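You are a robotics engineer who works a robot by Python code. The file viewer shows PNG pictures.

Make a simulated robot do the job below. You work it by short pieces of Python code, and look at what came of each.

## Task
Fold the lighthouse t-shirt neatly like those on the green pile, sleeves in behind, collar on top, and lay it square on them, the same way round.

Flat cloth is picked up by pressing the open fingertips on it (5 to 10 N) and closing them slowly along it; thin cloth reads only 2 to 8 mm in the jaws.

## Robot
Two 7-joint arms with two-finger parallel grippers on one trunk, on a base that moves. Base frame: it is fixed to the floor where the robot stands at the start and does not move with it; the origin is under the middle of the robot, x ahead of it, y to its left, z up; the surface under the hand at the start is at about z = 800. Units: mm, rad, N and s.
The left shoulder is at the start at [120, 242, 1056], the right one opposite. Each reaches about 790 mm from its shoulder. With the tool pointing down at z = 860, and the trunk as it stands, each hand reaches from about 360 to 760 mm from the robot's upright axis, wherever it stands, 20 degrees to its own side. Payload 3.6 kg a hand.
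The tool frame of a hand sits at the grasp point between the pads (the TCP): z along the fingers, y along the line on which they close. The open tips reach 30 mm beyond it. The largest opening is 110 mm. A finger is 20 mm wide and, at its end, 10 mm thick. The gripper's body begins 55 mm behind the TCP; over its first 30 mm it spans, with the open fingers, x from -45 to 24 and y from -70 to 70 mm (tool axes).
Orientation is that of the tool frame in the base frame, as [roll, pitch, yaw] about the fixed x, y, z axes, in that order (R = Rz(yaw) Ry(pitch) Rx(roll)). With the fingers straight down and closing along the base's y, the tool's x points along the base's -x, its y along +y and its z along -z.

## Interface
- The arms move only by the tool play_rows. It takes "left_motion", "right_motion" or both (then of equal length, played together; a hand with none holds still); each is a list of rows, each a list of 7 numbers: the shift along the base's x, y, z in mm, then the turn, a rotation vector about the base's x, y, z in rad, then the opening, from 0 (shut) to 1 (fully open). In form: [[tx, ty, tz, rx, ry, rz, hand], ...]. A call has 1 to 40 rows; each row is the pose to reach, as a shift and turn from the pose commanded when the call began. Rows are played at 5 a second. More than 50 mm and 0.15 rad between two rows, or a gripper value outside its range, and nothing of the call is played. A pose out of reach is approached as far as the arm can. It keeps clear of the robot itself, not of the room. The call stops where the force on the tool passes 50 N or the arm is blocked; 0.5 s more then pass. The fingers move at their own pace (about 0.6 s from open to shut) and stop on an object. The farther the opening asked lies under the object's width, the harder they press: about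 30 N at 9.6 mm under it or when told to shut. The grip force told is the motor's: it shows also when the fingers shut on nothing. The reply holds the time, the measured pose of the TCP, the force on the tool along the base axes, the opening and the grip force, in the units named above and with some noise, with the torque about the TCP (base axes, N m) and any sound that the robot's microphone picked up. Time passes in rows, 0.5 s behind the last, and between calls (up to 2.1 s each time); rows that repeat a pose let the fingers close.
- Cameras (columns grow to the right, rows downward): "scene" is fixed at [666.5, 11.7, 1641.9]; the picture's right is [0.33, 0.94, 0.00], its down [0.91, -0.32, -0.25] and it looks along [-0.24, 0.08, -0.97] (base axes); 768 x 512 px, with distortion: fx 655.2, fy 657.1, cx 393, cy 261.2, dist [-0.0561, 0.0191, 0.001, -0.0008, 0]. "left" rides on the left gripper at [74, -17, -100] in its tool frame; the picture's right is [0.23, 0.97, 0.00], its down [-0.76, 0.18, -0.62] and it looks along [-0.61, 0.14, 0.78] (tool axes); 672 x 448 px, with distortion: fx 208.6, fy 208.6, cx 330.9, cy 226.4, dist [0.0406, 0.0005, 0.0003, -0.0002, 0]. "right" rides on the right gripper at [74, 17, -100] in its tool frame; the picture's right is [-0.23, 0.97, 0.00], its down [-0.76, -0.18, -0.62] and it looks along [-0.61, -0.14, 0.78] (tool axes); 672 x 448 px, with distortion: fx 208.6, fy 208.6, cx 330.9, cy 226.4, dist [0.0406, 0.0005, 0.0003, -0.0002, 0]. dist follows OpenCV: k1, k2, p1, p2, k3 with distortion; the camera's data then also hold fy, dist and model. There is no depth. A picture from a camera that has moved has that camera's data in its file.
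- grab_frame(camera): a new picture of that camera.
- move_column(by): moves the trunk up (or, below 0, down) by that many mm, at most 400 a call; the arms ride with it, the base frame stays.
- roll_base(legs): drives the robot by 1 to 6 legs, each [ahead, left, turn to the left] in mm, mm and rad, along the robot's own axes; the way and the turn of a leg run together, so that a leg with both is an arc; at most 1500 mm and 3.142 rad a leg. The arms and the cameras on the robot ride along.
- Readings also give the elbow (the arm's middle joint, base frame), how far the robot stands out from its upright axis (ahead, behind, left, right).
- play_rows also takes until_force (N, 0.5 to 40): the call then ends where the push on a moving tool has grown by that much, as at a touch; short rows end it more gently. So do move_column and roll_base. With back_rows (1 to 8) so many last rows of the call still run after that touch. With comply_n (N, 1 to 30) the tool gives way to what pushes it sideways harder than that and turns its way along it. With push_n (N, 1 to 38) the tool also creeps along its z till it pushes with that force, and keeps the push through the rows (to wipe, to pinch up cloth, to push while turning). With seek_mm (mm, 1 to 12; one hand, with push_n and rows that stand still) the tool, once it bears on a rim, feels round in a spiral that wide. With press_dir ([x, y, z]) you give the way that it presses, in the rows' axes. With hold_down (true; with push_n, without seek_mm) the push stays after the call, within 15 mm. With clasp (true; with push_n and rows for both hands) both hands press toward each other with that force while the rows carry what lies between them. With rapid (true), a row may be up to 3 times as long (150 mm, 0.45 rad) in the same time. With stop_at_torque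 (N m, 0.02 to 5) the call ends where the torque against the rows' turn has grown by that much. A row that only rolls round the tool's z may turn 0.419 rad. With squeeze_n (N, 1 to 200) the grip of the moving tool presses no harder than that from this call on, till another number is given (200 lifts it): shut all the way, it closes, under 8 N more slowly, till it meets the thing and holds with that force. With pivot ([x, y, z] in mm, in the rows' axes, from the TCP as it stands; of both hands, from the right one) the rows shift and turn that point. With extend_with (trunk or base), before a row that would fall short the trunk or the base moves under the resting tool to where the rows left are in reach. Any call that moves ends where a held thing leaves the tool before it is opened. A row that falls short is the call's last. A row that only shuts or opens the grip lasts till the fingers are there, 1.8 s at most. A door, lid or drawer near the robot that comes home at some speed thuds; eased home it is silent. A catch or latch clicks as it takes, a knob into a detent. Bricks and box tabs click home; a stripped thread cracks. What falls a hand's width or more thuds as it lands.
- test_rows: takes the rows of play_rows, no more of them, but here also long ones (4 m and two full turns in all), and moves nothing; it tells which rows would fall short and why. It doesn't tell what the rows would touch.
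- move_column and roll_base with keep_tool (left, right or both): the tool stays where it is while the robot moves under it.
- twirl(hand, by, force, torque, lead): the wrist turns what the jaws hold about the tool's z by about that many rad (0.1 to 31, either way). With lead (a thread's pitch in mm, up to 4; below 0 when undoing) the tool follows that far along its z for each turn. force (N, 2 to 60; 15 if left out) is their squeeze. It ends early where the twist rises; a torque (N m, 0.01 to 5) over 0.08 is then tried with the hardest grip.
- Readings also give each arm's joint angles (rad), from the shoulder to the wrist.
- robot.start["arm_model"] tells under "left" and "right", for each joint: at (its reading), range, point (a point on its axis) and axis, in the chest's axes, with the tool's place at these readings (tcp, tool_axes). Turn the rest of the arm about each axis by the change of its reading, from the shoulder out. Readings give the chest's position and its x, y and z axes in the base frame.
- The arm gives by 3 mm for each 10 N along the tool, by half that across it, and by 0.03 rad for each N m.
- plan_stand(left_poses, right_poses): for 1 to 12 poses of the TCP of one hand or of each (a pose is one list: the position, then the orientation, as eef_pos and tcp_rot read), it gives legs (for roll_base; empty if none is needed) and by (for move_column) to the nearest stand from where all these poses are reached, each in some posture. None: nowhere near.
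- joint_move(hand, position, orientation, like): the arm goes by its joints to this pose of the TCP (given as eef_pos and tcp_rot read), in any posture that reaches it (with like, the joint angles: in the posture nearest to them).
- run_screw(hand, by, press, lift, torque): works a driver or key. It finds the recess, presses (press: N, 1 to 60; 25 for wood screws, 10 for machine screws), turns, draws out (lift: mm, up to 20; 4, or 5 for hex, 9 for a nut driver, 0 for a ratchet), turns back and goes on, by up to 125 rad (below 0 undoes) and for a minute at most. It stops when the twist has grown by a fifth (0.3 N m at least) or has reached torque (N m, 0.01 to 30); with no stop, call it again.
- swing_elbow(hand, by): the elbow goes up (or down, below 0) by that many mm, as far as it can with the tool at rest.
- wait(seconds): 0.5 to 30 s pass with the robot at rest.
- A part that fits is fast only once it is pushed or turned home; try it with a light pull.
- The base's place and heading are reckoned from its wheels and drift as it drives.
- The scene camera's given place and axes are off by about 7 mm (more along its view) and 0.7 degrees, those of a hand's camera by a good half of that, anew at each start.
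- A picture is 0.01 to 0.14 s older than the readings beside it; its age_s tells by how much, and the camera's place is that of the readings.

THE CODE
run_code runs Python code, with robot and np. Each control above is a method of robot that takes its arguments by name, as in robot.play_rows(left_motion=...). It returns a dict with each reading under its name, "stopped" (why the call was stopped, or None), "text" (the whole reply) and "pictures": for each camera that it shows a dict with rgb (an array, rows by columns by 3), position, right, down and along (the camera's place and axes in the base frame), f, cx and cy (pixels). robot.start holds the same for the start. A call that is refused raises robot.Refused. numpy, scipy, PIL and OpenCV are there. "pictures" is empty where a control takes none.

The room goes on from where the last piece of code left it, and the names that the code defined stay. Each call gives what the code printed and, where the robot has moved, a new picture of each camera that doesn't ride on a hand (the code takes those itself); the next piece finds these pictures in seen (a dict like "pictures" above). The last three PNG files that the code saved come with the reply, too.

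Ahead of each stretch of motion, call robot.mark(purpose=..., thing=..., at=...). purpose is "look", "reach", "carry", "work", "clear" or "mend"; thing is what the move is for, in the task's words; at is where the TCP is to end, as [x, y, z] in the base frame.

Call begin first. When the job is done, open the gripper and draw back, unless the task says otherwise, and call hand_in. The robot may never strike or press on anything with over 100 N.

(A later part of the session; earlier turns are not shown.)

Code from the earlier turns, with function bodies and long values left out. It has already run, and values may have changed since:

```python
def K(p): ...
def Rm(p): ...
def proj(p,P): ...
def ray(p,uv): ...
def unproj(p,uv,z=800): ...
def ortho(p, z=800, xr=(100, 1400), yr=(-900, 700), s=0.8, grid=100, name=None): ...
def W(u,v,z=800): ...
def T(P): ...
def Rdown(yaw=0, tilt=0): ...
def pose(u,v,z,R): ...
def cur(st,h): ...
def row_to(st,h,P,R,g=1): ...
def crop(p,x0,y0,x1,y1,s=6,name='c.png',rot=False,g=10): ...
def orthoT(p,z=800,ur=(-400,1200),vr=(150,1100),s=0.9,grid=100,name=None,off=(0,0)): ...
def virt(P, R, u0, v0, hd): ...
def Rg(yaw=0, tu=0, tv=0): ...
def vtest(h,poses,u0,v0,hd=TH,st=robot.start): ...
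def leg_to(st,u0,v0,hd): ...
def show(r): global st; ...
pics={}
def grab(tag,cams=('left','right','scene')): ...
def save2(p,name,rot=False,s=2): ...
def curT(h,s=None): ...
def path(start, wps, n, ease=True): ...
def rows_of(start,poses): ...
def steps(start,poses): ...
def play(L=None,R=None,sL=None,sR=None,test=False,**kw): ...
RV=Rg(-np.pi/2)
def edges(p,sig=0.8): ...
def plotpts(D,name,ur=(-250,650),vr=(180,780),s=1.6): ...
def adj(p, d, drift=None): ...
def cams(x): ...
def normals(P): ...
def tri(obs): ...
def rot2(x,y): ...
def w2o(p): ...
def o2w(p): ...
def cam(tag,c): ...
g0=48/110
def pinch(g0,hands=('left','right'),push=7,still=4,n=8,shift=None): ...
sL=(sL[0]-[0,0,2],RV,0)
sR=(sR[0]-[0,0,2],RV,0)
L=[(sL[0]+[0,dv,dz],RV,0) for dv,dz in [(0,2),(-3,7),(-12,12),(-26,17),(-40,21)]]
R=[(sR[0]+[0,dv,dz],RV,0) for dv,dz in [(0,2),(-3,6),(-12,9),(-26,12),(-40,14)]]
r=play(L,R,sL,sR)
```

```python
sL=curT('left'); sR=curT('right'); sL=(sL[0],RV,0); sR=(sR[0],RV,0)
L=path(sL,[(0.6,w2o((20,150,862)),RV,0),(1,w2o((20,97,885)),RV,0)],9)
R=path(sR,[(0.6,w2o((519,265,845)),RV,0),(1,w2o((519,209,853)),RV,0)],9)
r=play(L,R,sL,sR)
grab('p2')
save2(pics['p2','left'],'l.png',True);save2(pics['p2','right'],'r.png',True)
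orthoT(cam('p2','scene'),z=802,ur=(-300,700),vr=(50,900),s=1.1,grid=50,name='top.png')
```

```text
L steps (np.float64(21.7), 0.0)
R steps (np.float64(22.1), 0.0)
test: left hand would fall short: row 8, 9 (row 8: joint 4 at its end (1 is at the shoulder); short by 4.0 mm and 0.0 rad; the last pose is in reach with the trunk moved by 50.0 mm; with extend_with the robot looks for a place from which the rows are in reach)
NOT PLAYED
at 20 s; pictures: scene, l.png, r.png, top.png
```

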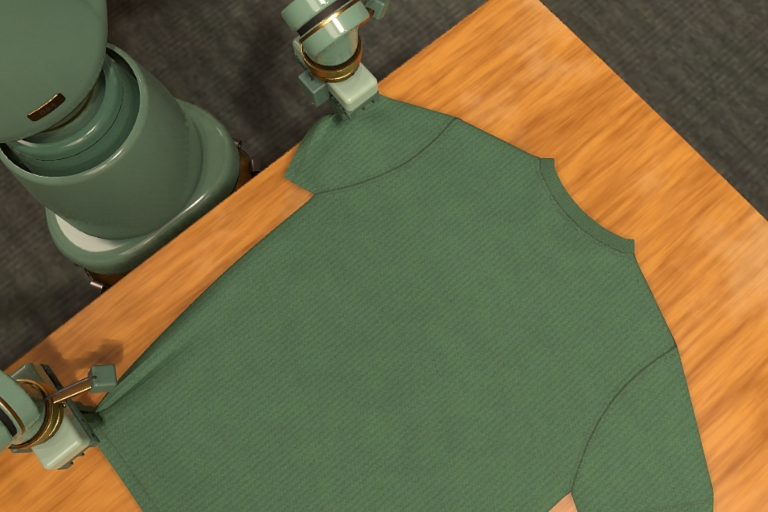

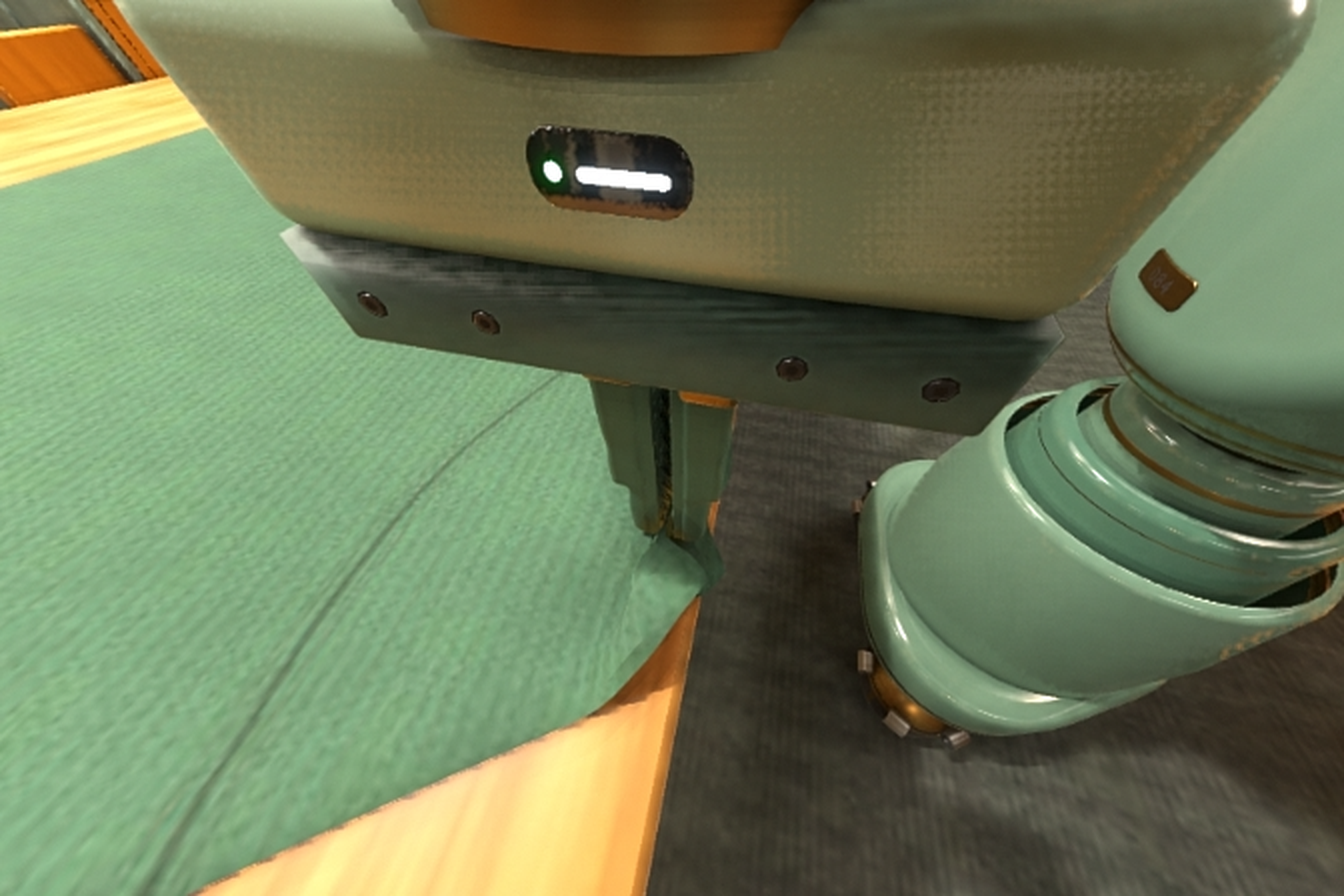

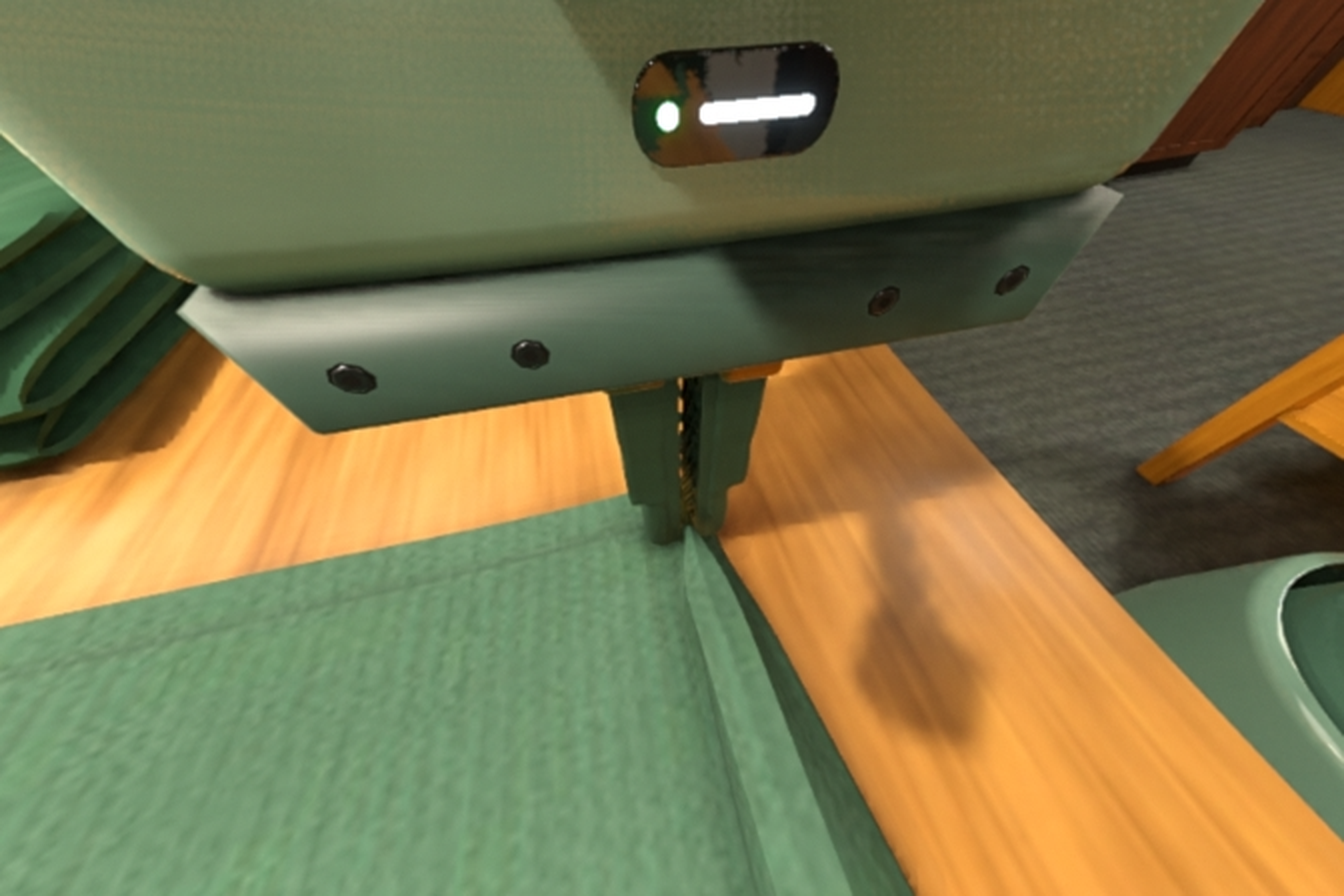

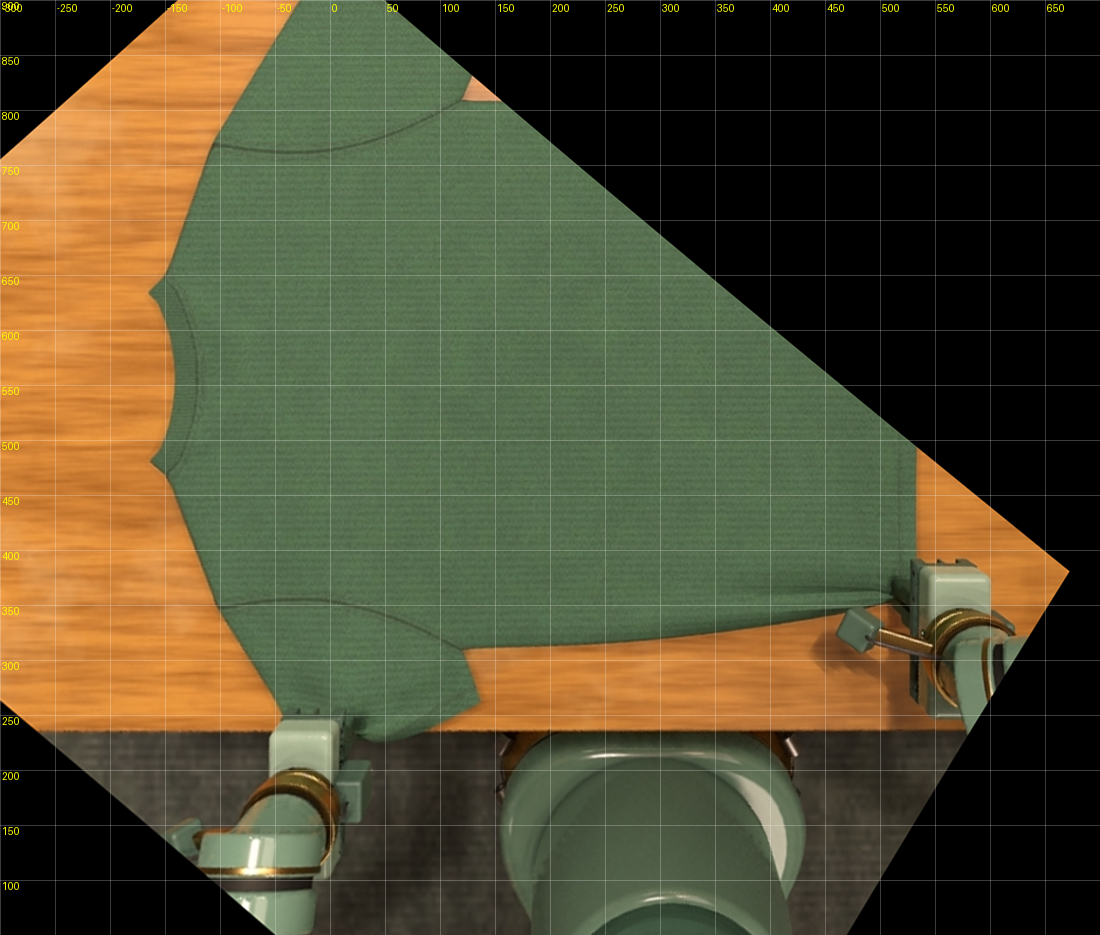

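```python
def tip(p,R):  # world fingertip position -> odometry TCP position
    return w2o(np.array(p,float)-30*T(R.as_matrix()[:,2]))
def tipnow(h):
    p,R,g=curT(h); return o2w(p+30*T(R.as_matrix()[:,2]))
def RVt(t): return Rg(-np.pi/2,t)
L=path(sL,[(0.6,tip((20,152,832),RVt(-.08)),RVt(-.08),0),(1,tip((20,99,855),RVt(-.18)),RVt(-.18),0)],9)
R=path(sR,[(0.6,tip((519,266,815),RV),RV,0),(1,tip((519,211,823),RV),RV,0)],9)
r=play(L,R,sL,sR)
if r:
    grab('p2')
    save2(pics['p2','left'],'l.png',True);save2(pics['p2','right'],'r.png',True)
    orthoT(cam('p2','scene'),z=802,ur=(-300,700),vr=(50,900),s=1.1,grid=50,name='top.png')
    print(tipnow('left'),tipnow('right'))
```

```text
L steps (np.float64(20.7), 0.031)
R steps (np.float64(21.8), 0.0)
test: every row is in reach
t 22.8 stopped None base uv [ 346.3 -246.3] hd -0.0 chest [ 346. -146. 1061.]
left [ 23.9  98.1 886.2] F [ 0.1 -0.  -0.3] w 3.2 gf 29.1 q [1.47, 1.405, -1.089, 2.412, 2.548, -2.224, 0.241]
right [524.2 204.4 854.8] F [-0.6  0.2  0. ] w 3.2 gf 28.5 q [1.868, 0.822, -1.625, 2.155, -2.185, 1.859, -0.829]
["left joints allow a turn about the tool's z of: [3.665, -2.793]", "right joints allow a turn about the tool's z of: [4.363, -2.269]"]
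[ 18.96793949  99.66196933 856.66136367] [519.54190337 210.31032627 824.80070916]
at 23 s; pictures: scene, l.png, r.png, top.png
```

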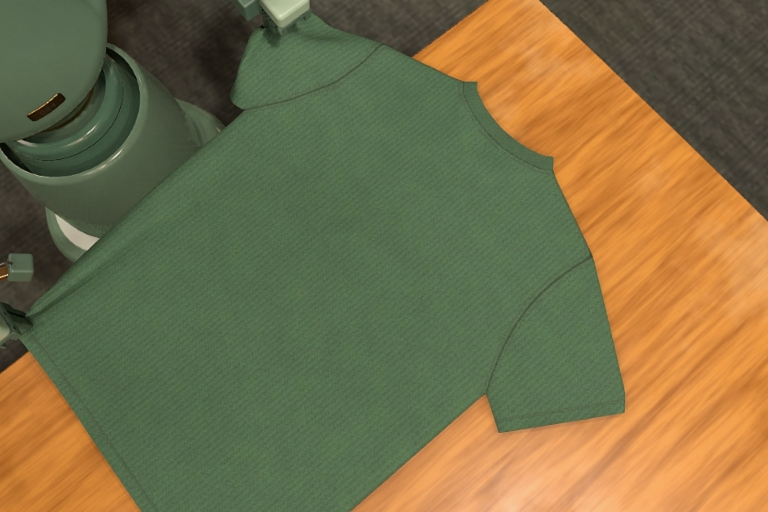

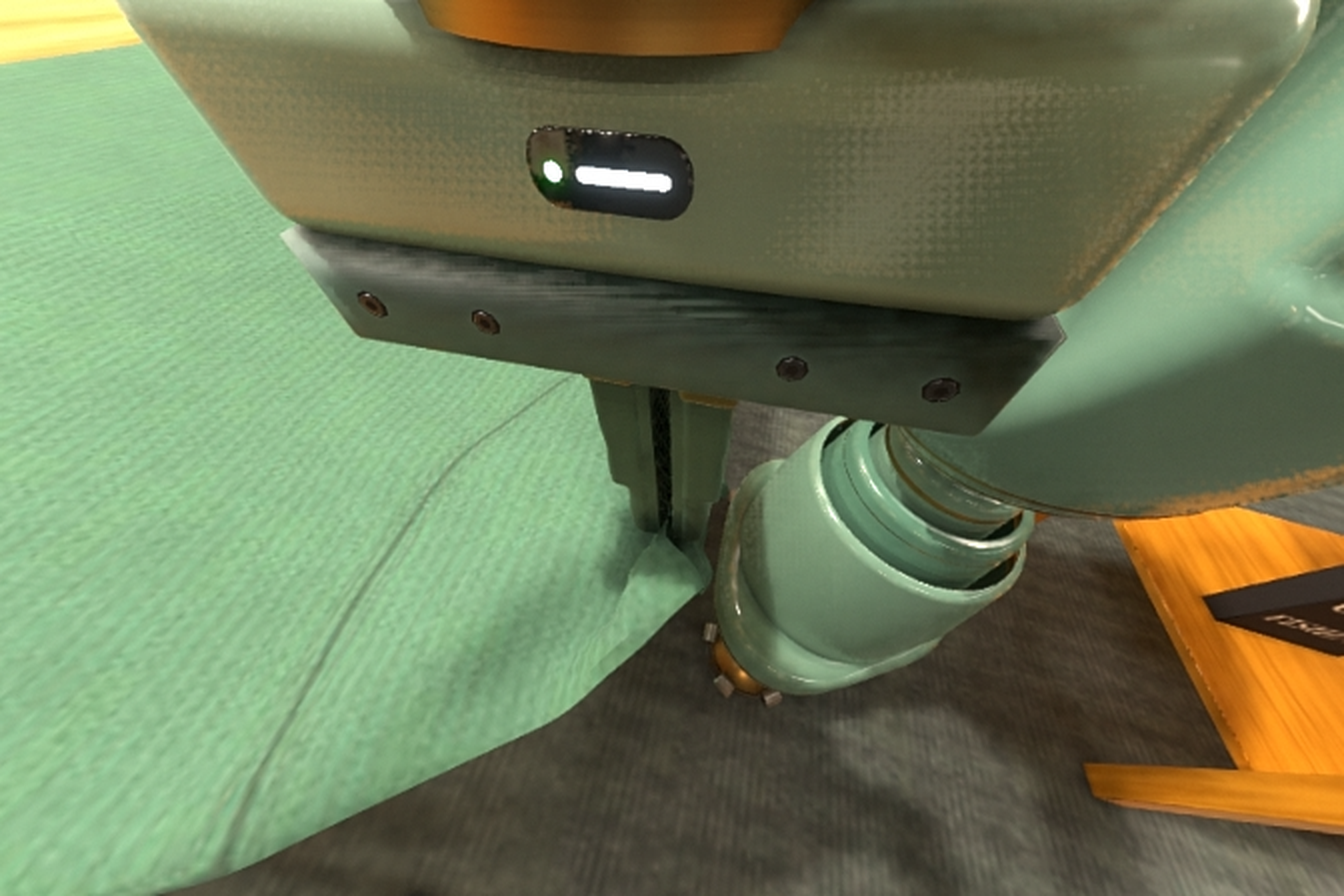

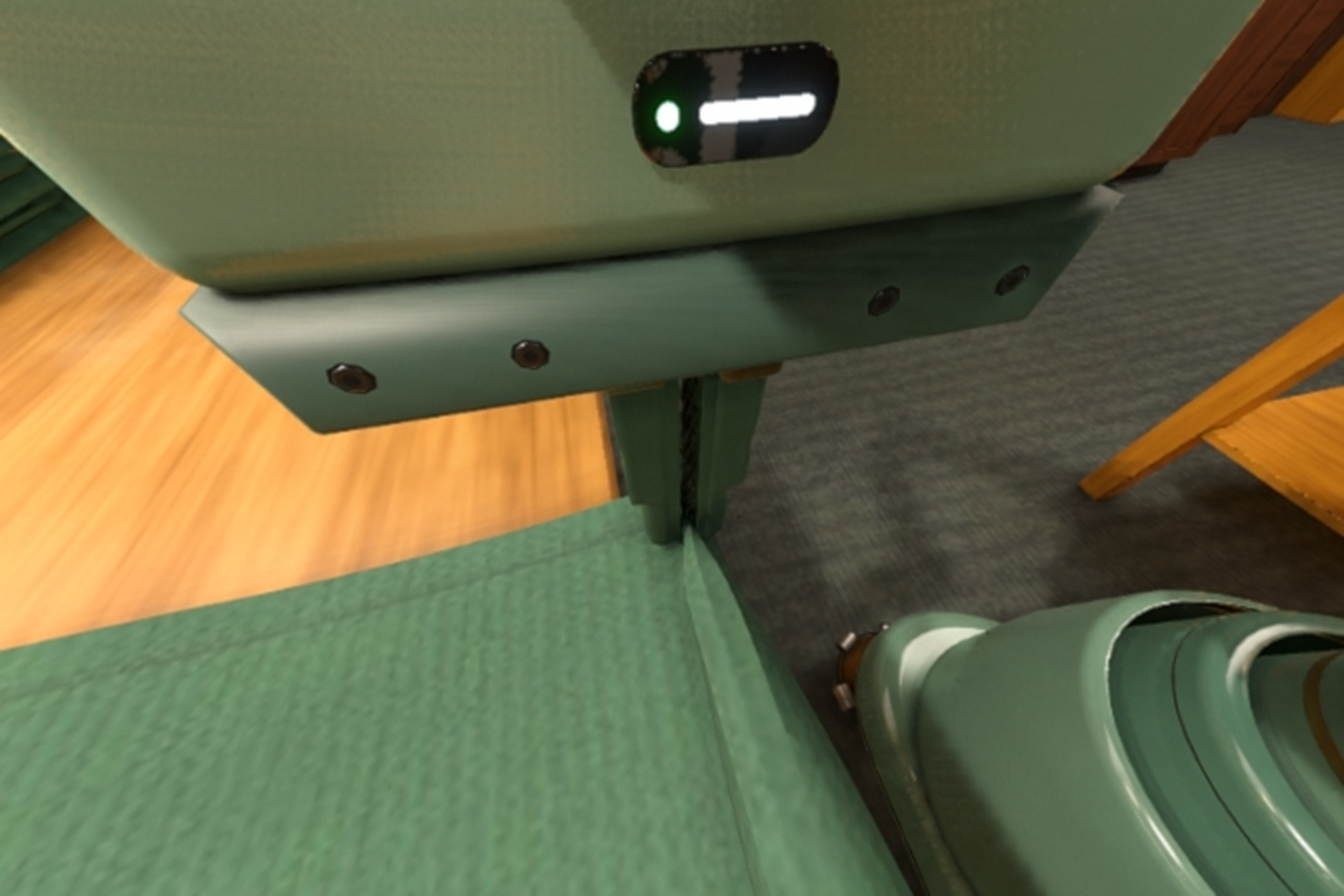

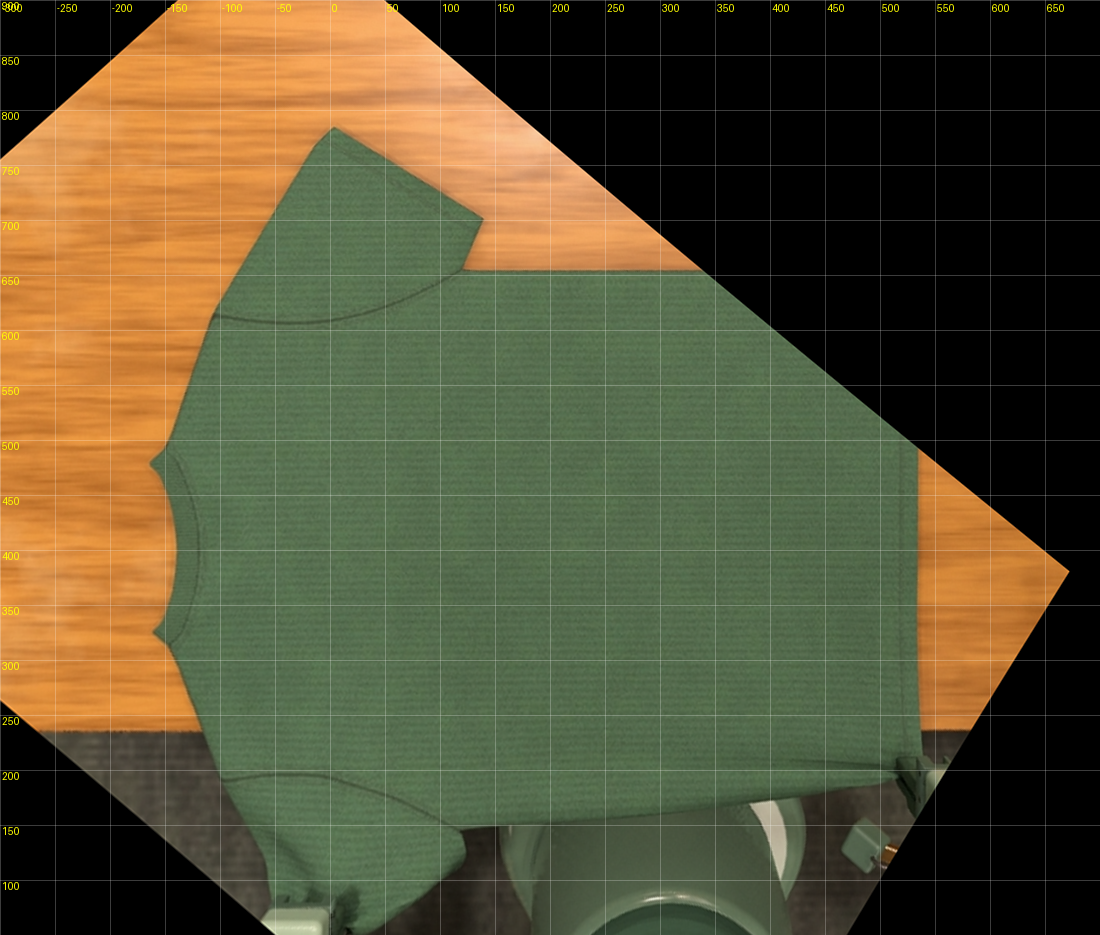

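```python
sL=curT('left'); sR=curT('right'); sL=(sL[0],sL[1],0); sR=(sR[0],sR[1],0)
def wp(t,p,R,g=0): return (t,tip(p,R),R,g)
L=path(sL,[wp(.2,(20,146,921),RVt(-.35)),wp(.48,(20,263,965),RVt(-.45)),wp(.75,(20,373,912),RVt(-.25)),wp(1,(20,420,825),RVt(-.03))],20)
R=path(sR,[wp(.2,(519,222,846),RVt(-.2)),wp(.48,(519,258,864),RVt(-.45)),wp(.75,(519,290,850),RVt(-.6)),wp(1,(519,303,826),RVt(-.65))],20)
robot.mark(purpose='work',thing='lighthouse t-shirt, fold the near side and sleeve in',at=W(*L[-1][0]).tolist())
r=play(L,R,sL,sR)
def look(tag,ur=(-300,700),vr=(150,850),s=1.2,z=805):
    grab(tag)
    save2(pics[tag,'left'],'l.png',True,1.6);save2(pics[tag,'right'],'r.png',True,1.6)
    orthoT(cam(tag,'scene'),z=z,ur=ur,vr=vr,s=s,grid=50,name='top.png')
    print('tips',tipnow('left').round(1),tipnow('right').round(1))
if r: look('f1')
```

```text
L steps (np.float64(30.1), 0.048)
R steps (np.float64(10.9), 0.056)
test: left hand would fall short: row 7, 8, 9, 10, 11, 12 (row 7: joint 3, 5 at its end (1 is at the shoulder); short by 28.0 mm and 0.017 rad; another posture of the arm reaches the last pose; with extend_with the robot looks for a place from which the rows are in reach)
NOT PLAYED
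at 23 s; pictures: scene
```

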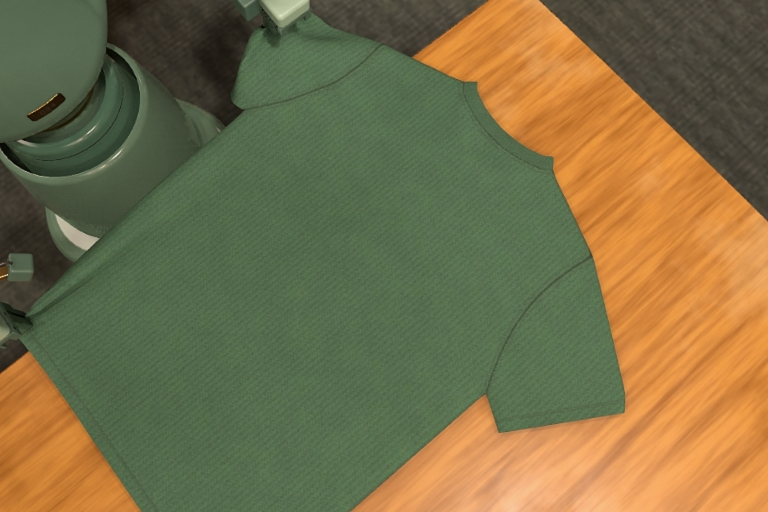

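```python
for k in (0.7,0.45,0.2,0.0):
    L=path(sL,[wp(.2,(20,146,921),RVt(-.18-.1*k)),wp(.48,(20,263,962),RVt(-.35*k)),wp(.75,(20,373,910),RVt(-.2*k)),wp(1,(20,420,825),RVt(0))],20)
    t=play(L,R,sL,sR,test=True)
    if 'every' in t: break
print(k)
if 'every' in t:
    r=play(L,R,sL,sR)
    if r: look('f1')
```

```text
L steps (np.float64(30.5), 0.03)
R steps (np.float64(10.9), 0.056)
test: every row is in reach
0.7
L steps (np.float64(30.5), 0.03)
R steps (np.float64(10.9), 0.056)
test: every row is in reach
t 27.6 stopped None base uv [ 346.3 -246.3] hd -0.0 chest [ 345. -145. 1063.]
left [ 23.1 410.8 853.4] F [ 0.8 -0.3 -0.7] w 3.2 gf 30.0 q [1.902, 0.661, -1.716, 1.084, 2.22, -1.799, -0.593]
right [521.6 316.7 850.2] F [-0.1  0.9  0.5] w 3.2 gf 28.9 q [1.916, 0.295, -1.953, 0.92, -1.841, 2.381, -1.878]
["left joints allow a turn about the tool's z of: [2.618, -3.84]", "right joints allow a turn about the tool's z of: [5.061, -1.047]"]
tips [ 18.7 417.6 823.4] [517.1 304.4 826.3]
at 28 s; pictures: scene, l.png, r.png, top.png
```

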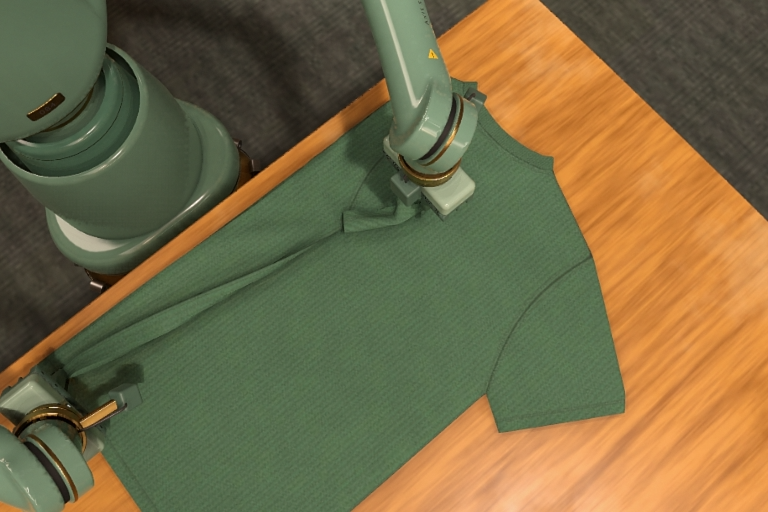

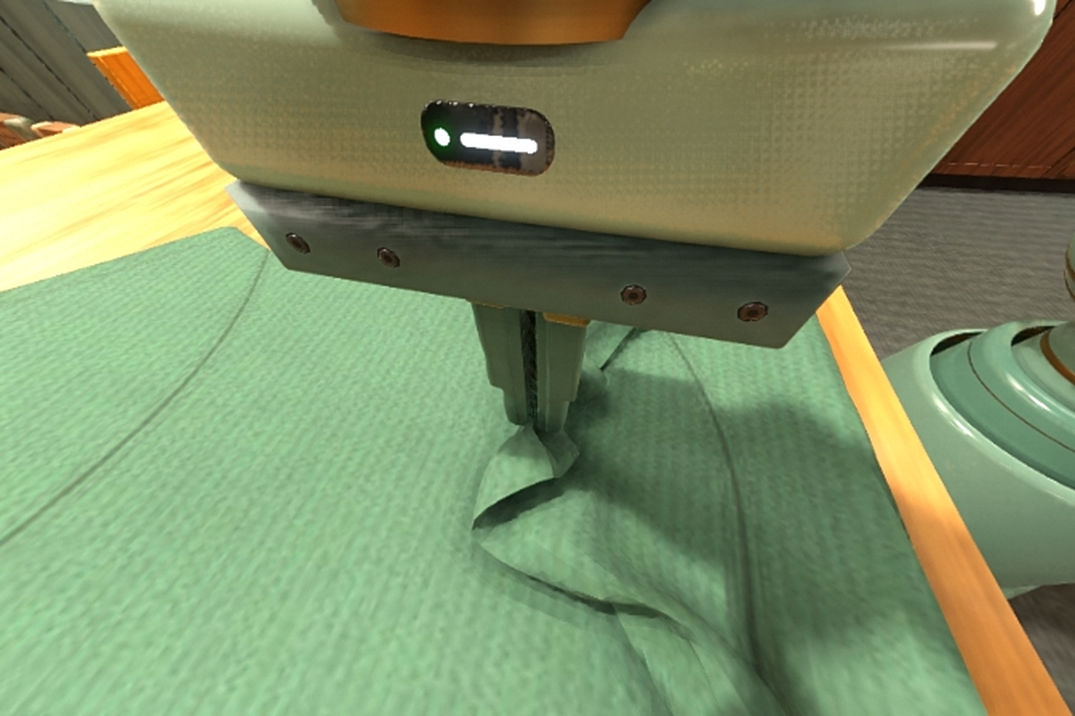

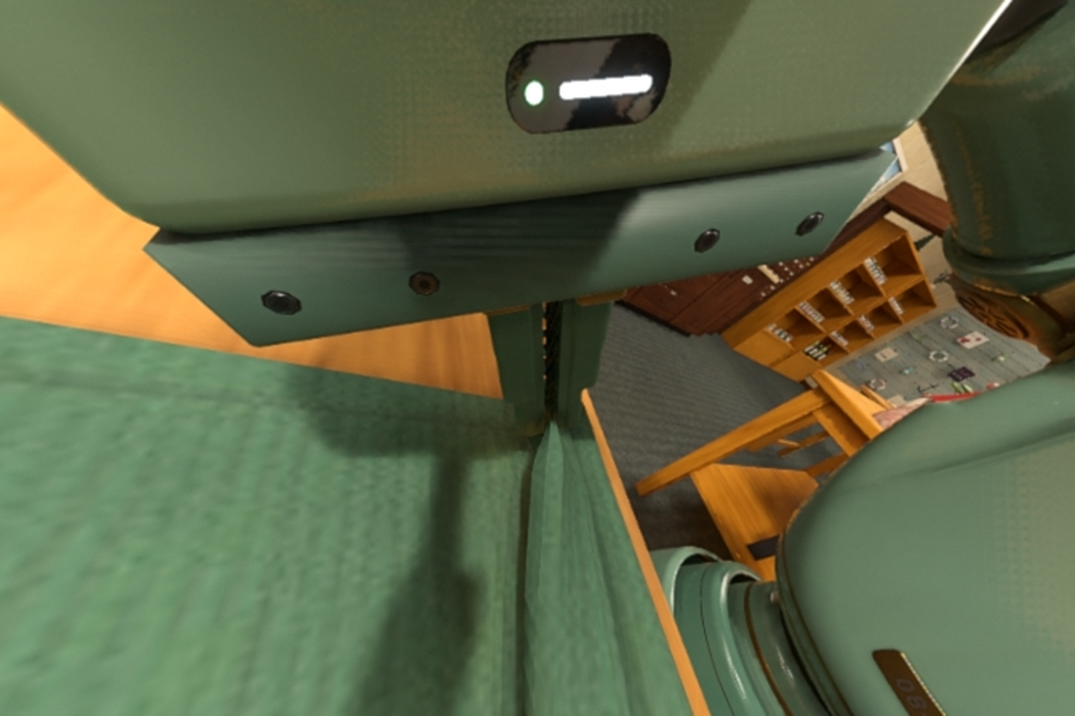

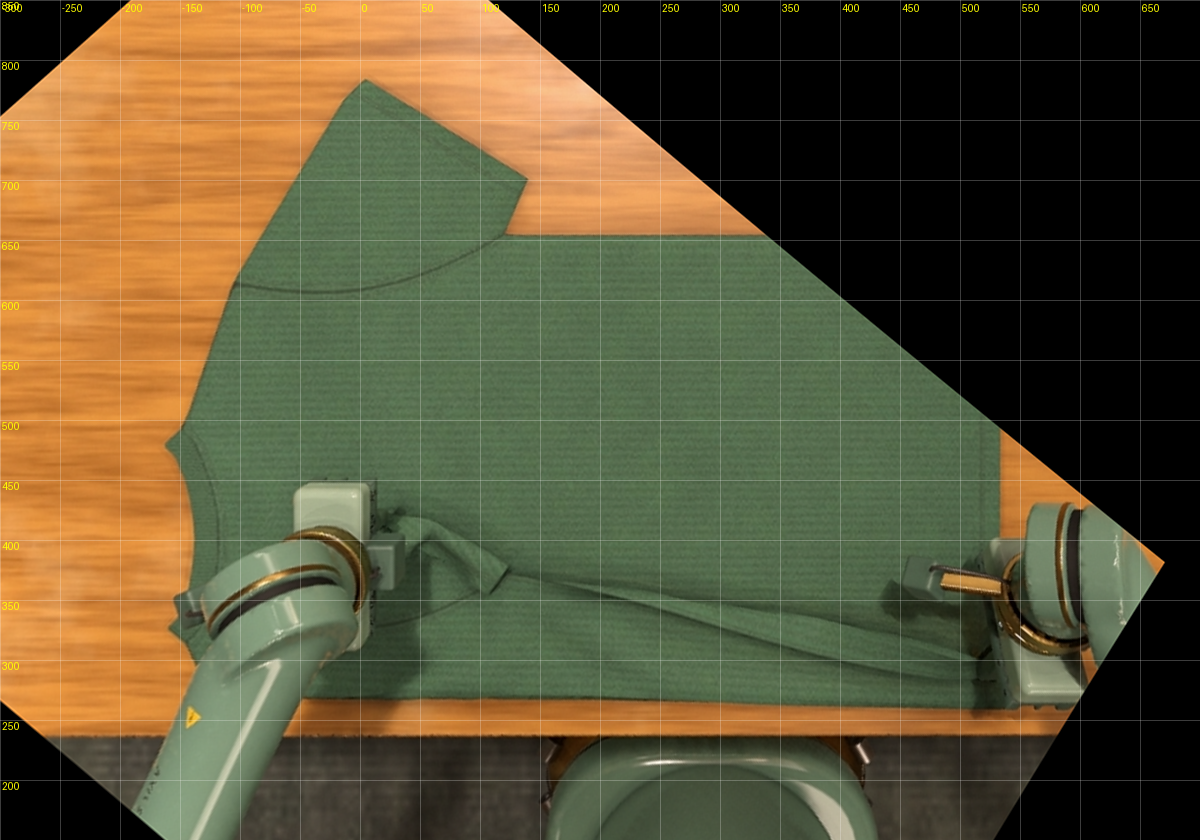

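```python
sL=curT('left'); sR=curT('right'); sL=(sL[0],sL[1],0); sR=(sR[0],sR[1],0)
L=path(sL,[wp(.35,(20,421,818),RVt(0),0),wp(1,(20,441,818),RVt(0.08),.36)],6,ease=False)
R=path(sR,[wp(.35,(519,313,820),RVt(-.5),0),wp(1,(519,333,821),RVt(-.1),.36)],6,ease=False)
robot.mark(purpose='work',thing='lighthouse t-shirt, lay the near flap down and smooth its edge',at=W(*L[-1][0]).tolist())
r=play(L,R,sL,sR)
if r: look('f2')
```

```text
L steps (np.float64(6.0), 0.021)
R steps (np.float64(3.7), 0.103)
test: every row is in reach
t 30.5 stopped None base uv [ 346.3 -246.3] hd -0.0 chest [ 345. -145. 1064.]
left [ 23.9 434.8 849.8] F [-0.5  0.4  1.2] w 39.4 gf 0.1 q [1.892, 0.627, -1.721, 1.019, 2.142, -1.686, -0.67]
right [524.3 328.6 851.5] F [ 0.9 -0.   0.1] w 39.5 gf 0.1 q [1.899, 0.581, -1.695, 1.499, -2.032, 1.862, -1.257]
["left joints allow a turn about the tool's z of: [2.443, -4.014]", "right joints allow a turn about the tool's z of: [4.712, -1.745]"]
tips [ 19.5 443.9 819.9] [519.6 331.3 821.7]
at 31 s; pictures: scene, l.png, r.png, top.png
```

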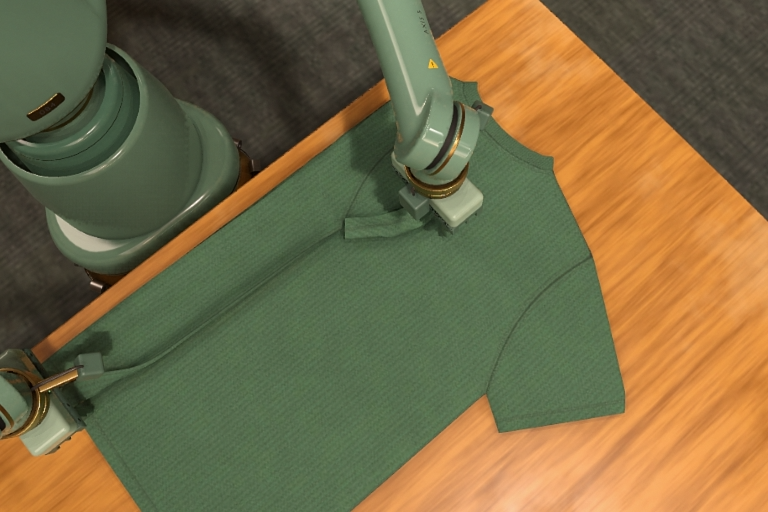

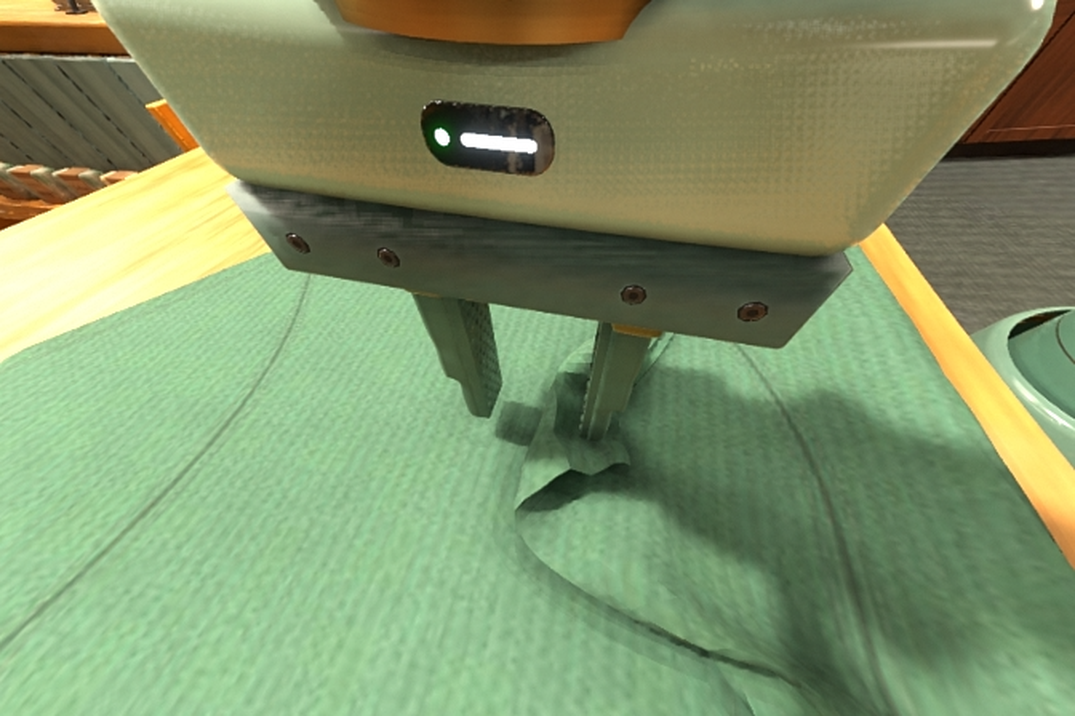

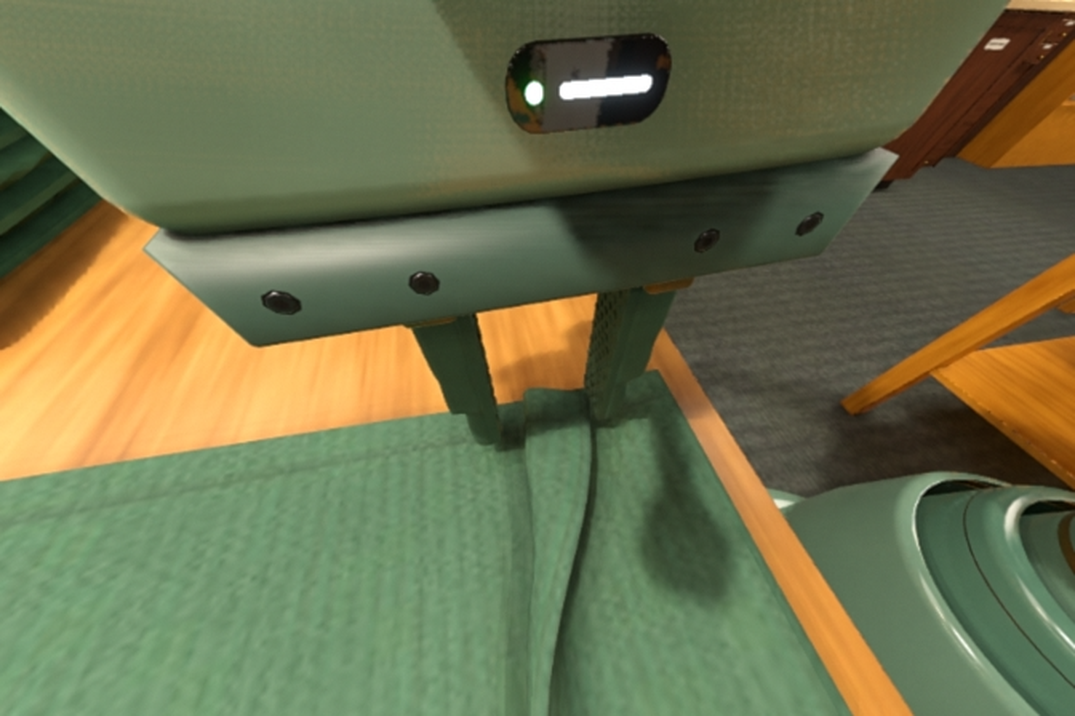

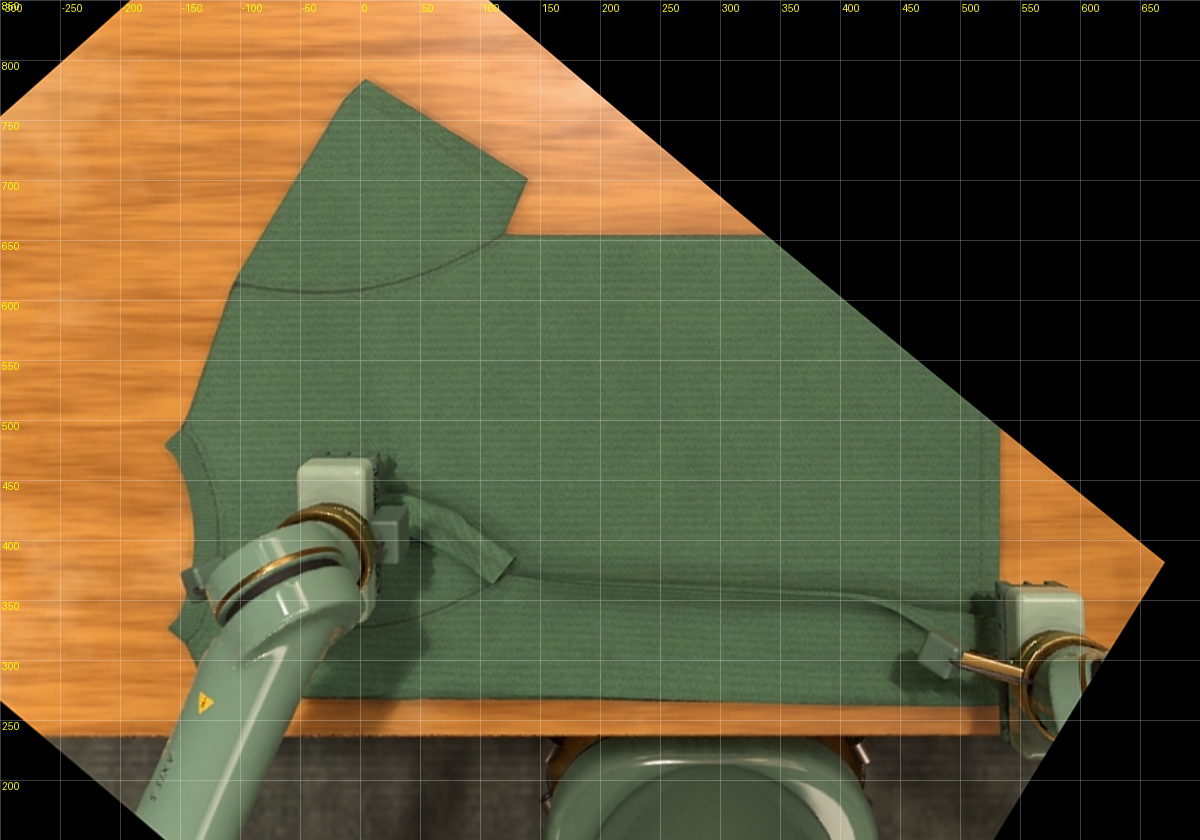

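```python
sL=curT('left'); sR=curT('right'); g=.36
sL=(sL[0],sL[1],g); sR=(sR[0],sR[1],g)
def trail(u,v,z,t,g,sgn=1):  # centre of the tips, given the trailing finger's tip
    h=g*55+4
    return (u,v+sgn*h*np.cos(t),z+sgn*h*np.sin(t))
L=path(sL,[wp(.15,trail(22,426,813,.1,g),RVt(.1),g),wp(.5,trail(26,468,812,.2,g),RVt(.2),g),wp(.72,trail(28,495,817,.28,g),RVt(.28),g),wp(1,trail(26,505,880,.33,g),RVt(.33),g)],14,ease=False)
R=path(sR,[wp(.15,trail(517,315,816,-.05,g),RVt(-.05),g),wp(.5,trail(517,352,814,0,g),RVt(0),g),wp(.72,trail(517,378,819,0,g),RVt(0),g),wp(1,trail(517,392,880,0,g),RVt(0),g)],14,ease=False)
r=play(L,R,sL,sR)
if r: look('f3')
```

```text
L steps (np.float64(23.1), 0.026)
R steps (np.float64(22.4), 0.026)
test: every row is in reach
t 34.4 stopped None base uv [ 346.3 -246.3] hd -0.0 chest [ 345. -145. 1064.]
left [ 30.7 510.3 917.7] F [-0.2  0.2 -0.1] w 39.4 gf 0.1 q [1.93, 0.483, -1.595, 0.744, 1.979, -1.559, -0.846]
right [522.4 409.4 911.5] F [ 0.4  0.9 -0.9] w 39.5 gf 0.1 q [2.011, 0.401, -1.719, 1.1, -2.012, 1.897, -1.485]
["left joints allow a turn about the tool's z of: [2.094, -4.014]", "right joints allow a turn about the tool's z of: [4.712, -1.571]"]
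tips [ 26.6 526.8 889.3] [518.1 415.1 881.5]
at 34 s; pictures: scene, l.png, r.png, top.png
```

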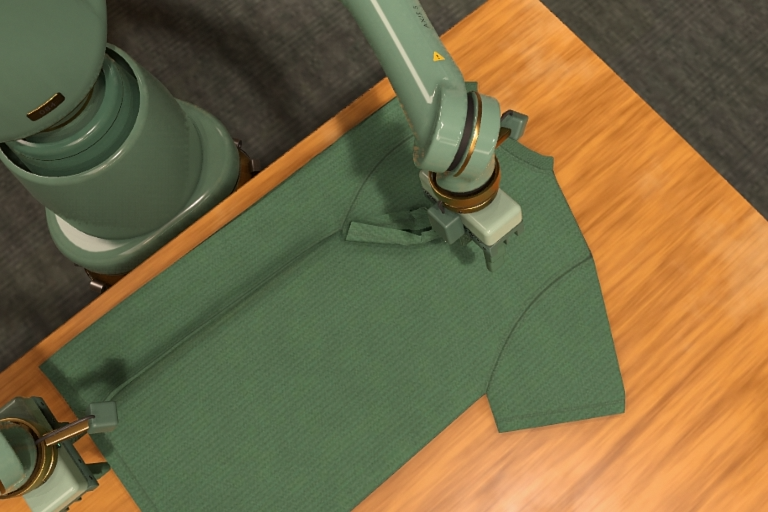

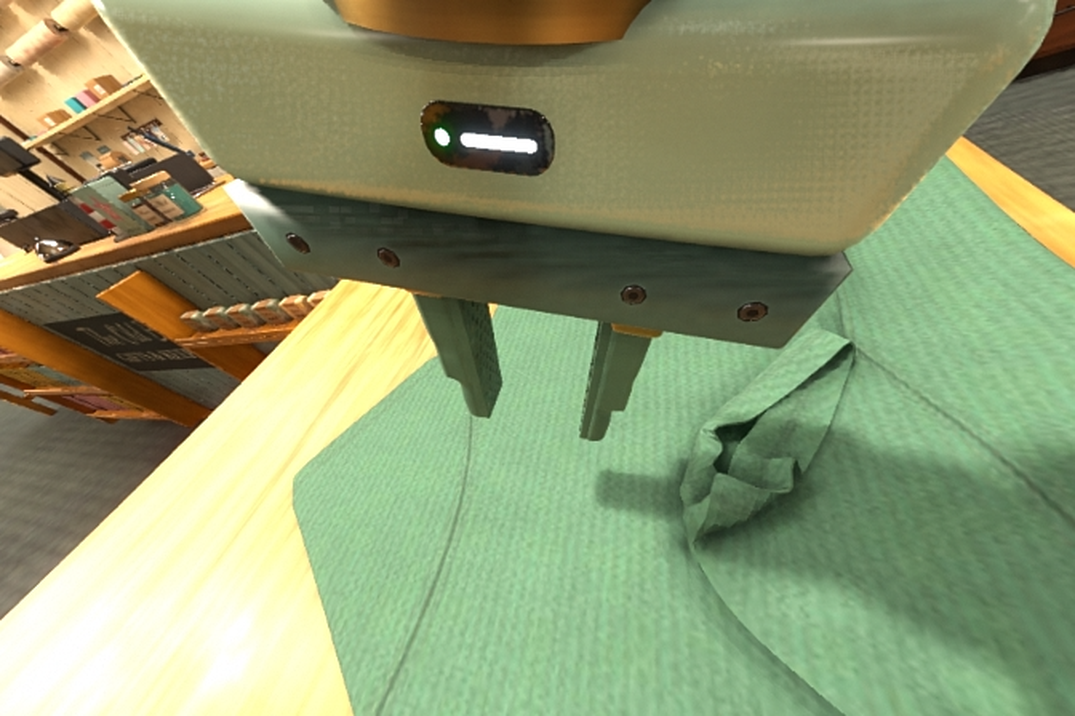

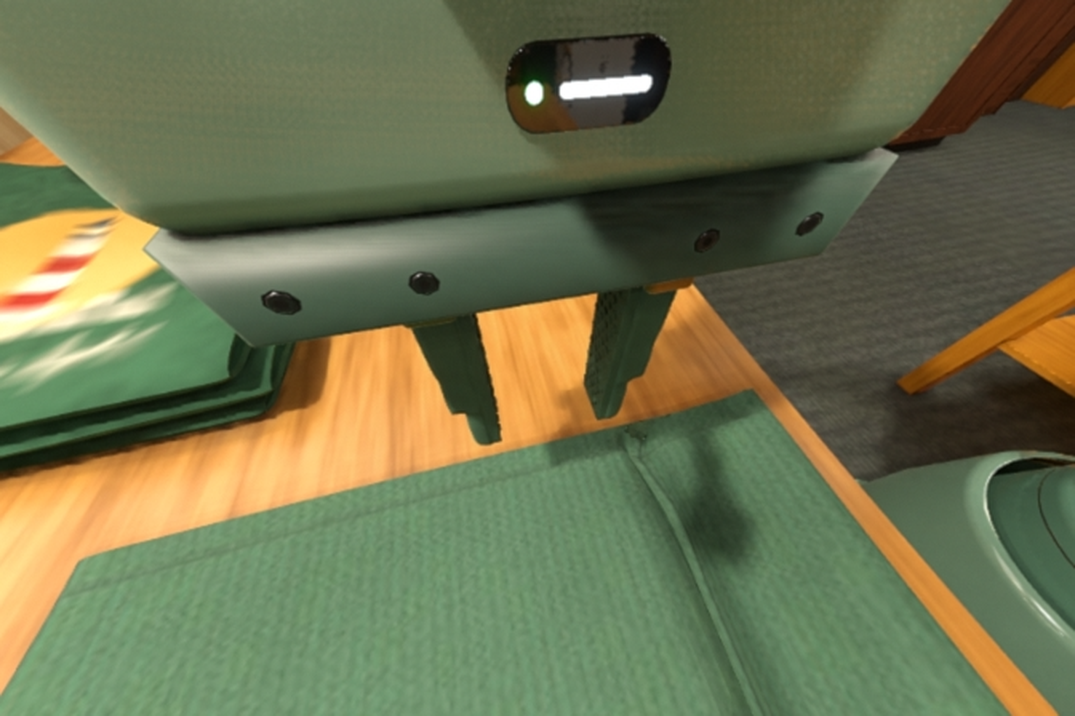

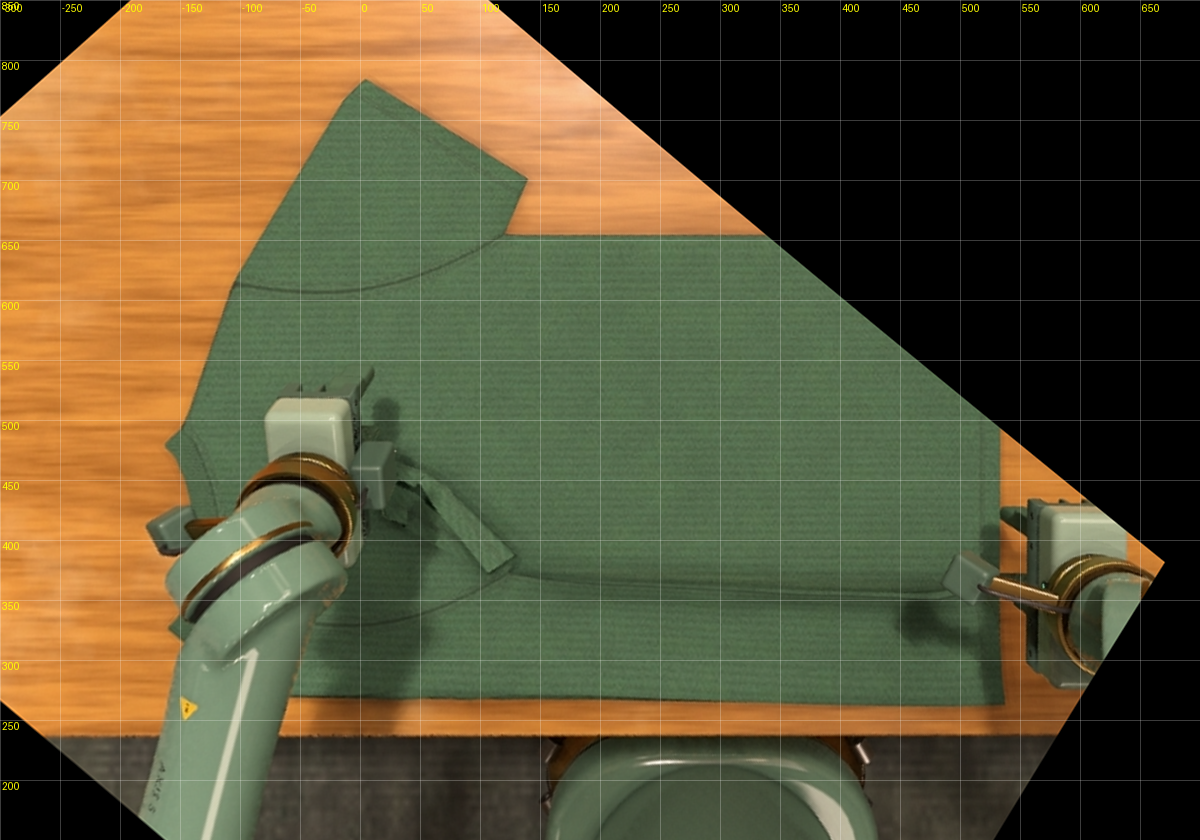

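```python
crop(pics['f3','left'],110,70,280,270,5,'c1.png',rot=True,g=0)
crop(pics['f3','right'],180,0,340,220,5,'c2.png',rot=True,g=0)
crop(pics['f3','scene'],300,170,470,280,7,'c3.png',g=10)
```

```text
at 34 s; pictures: c1.png, c2.png, c3.png
```

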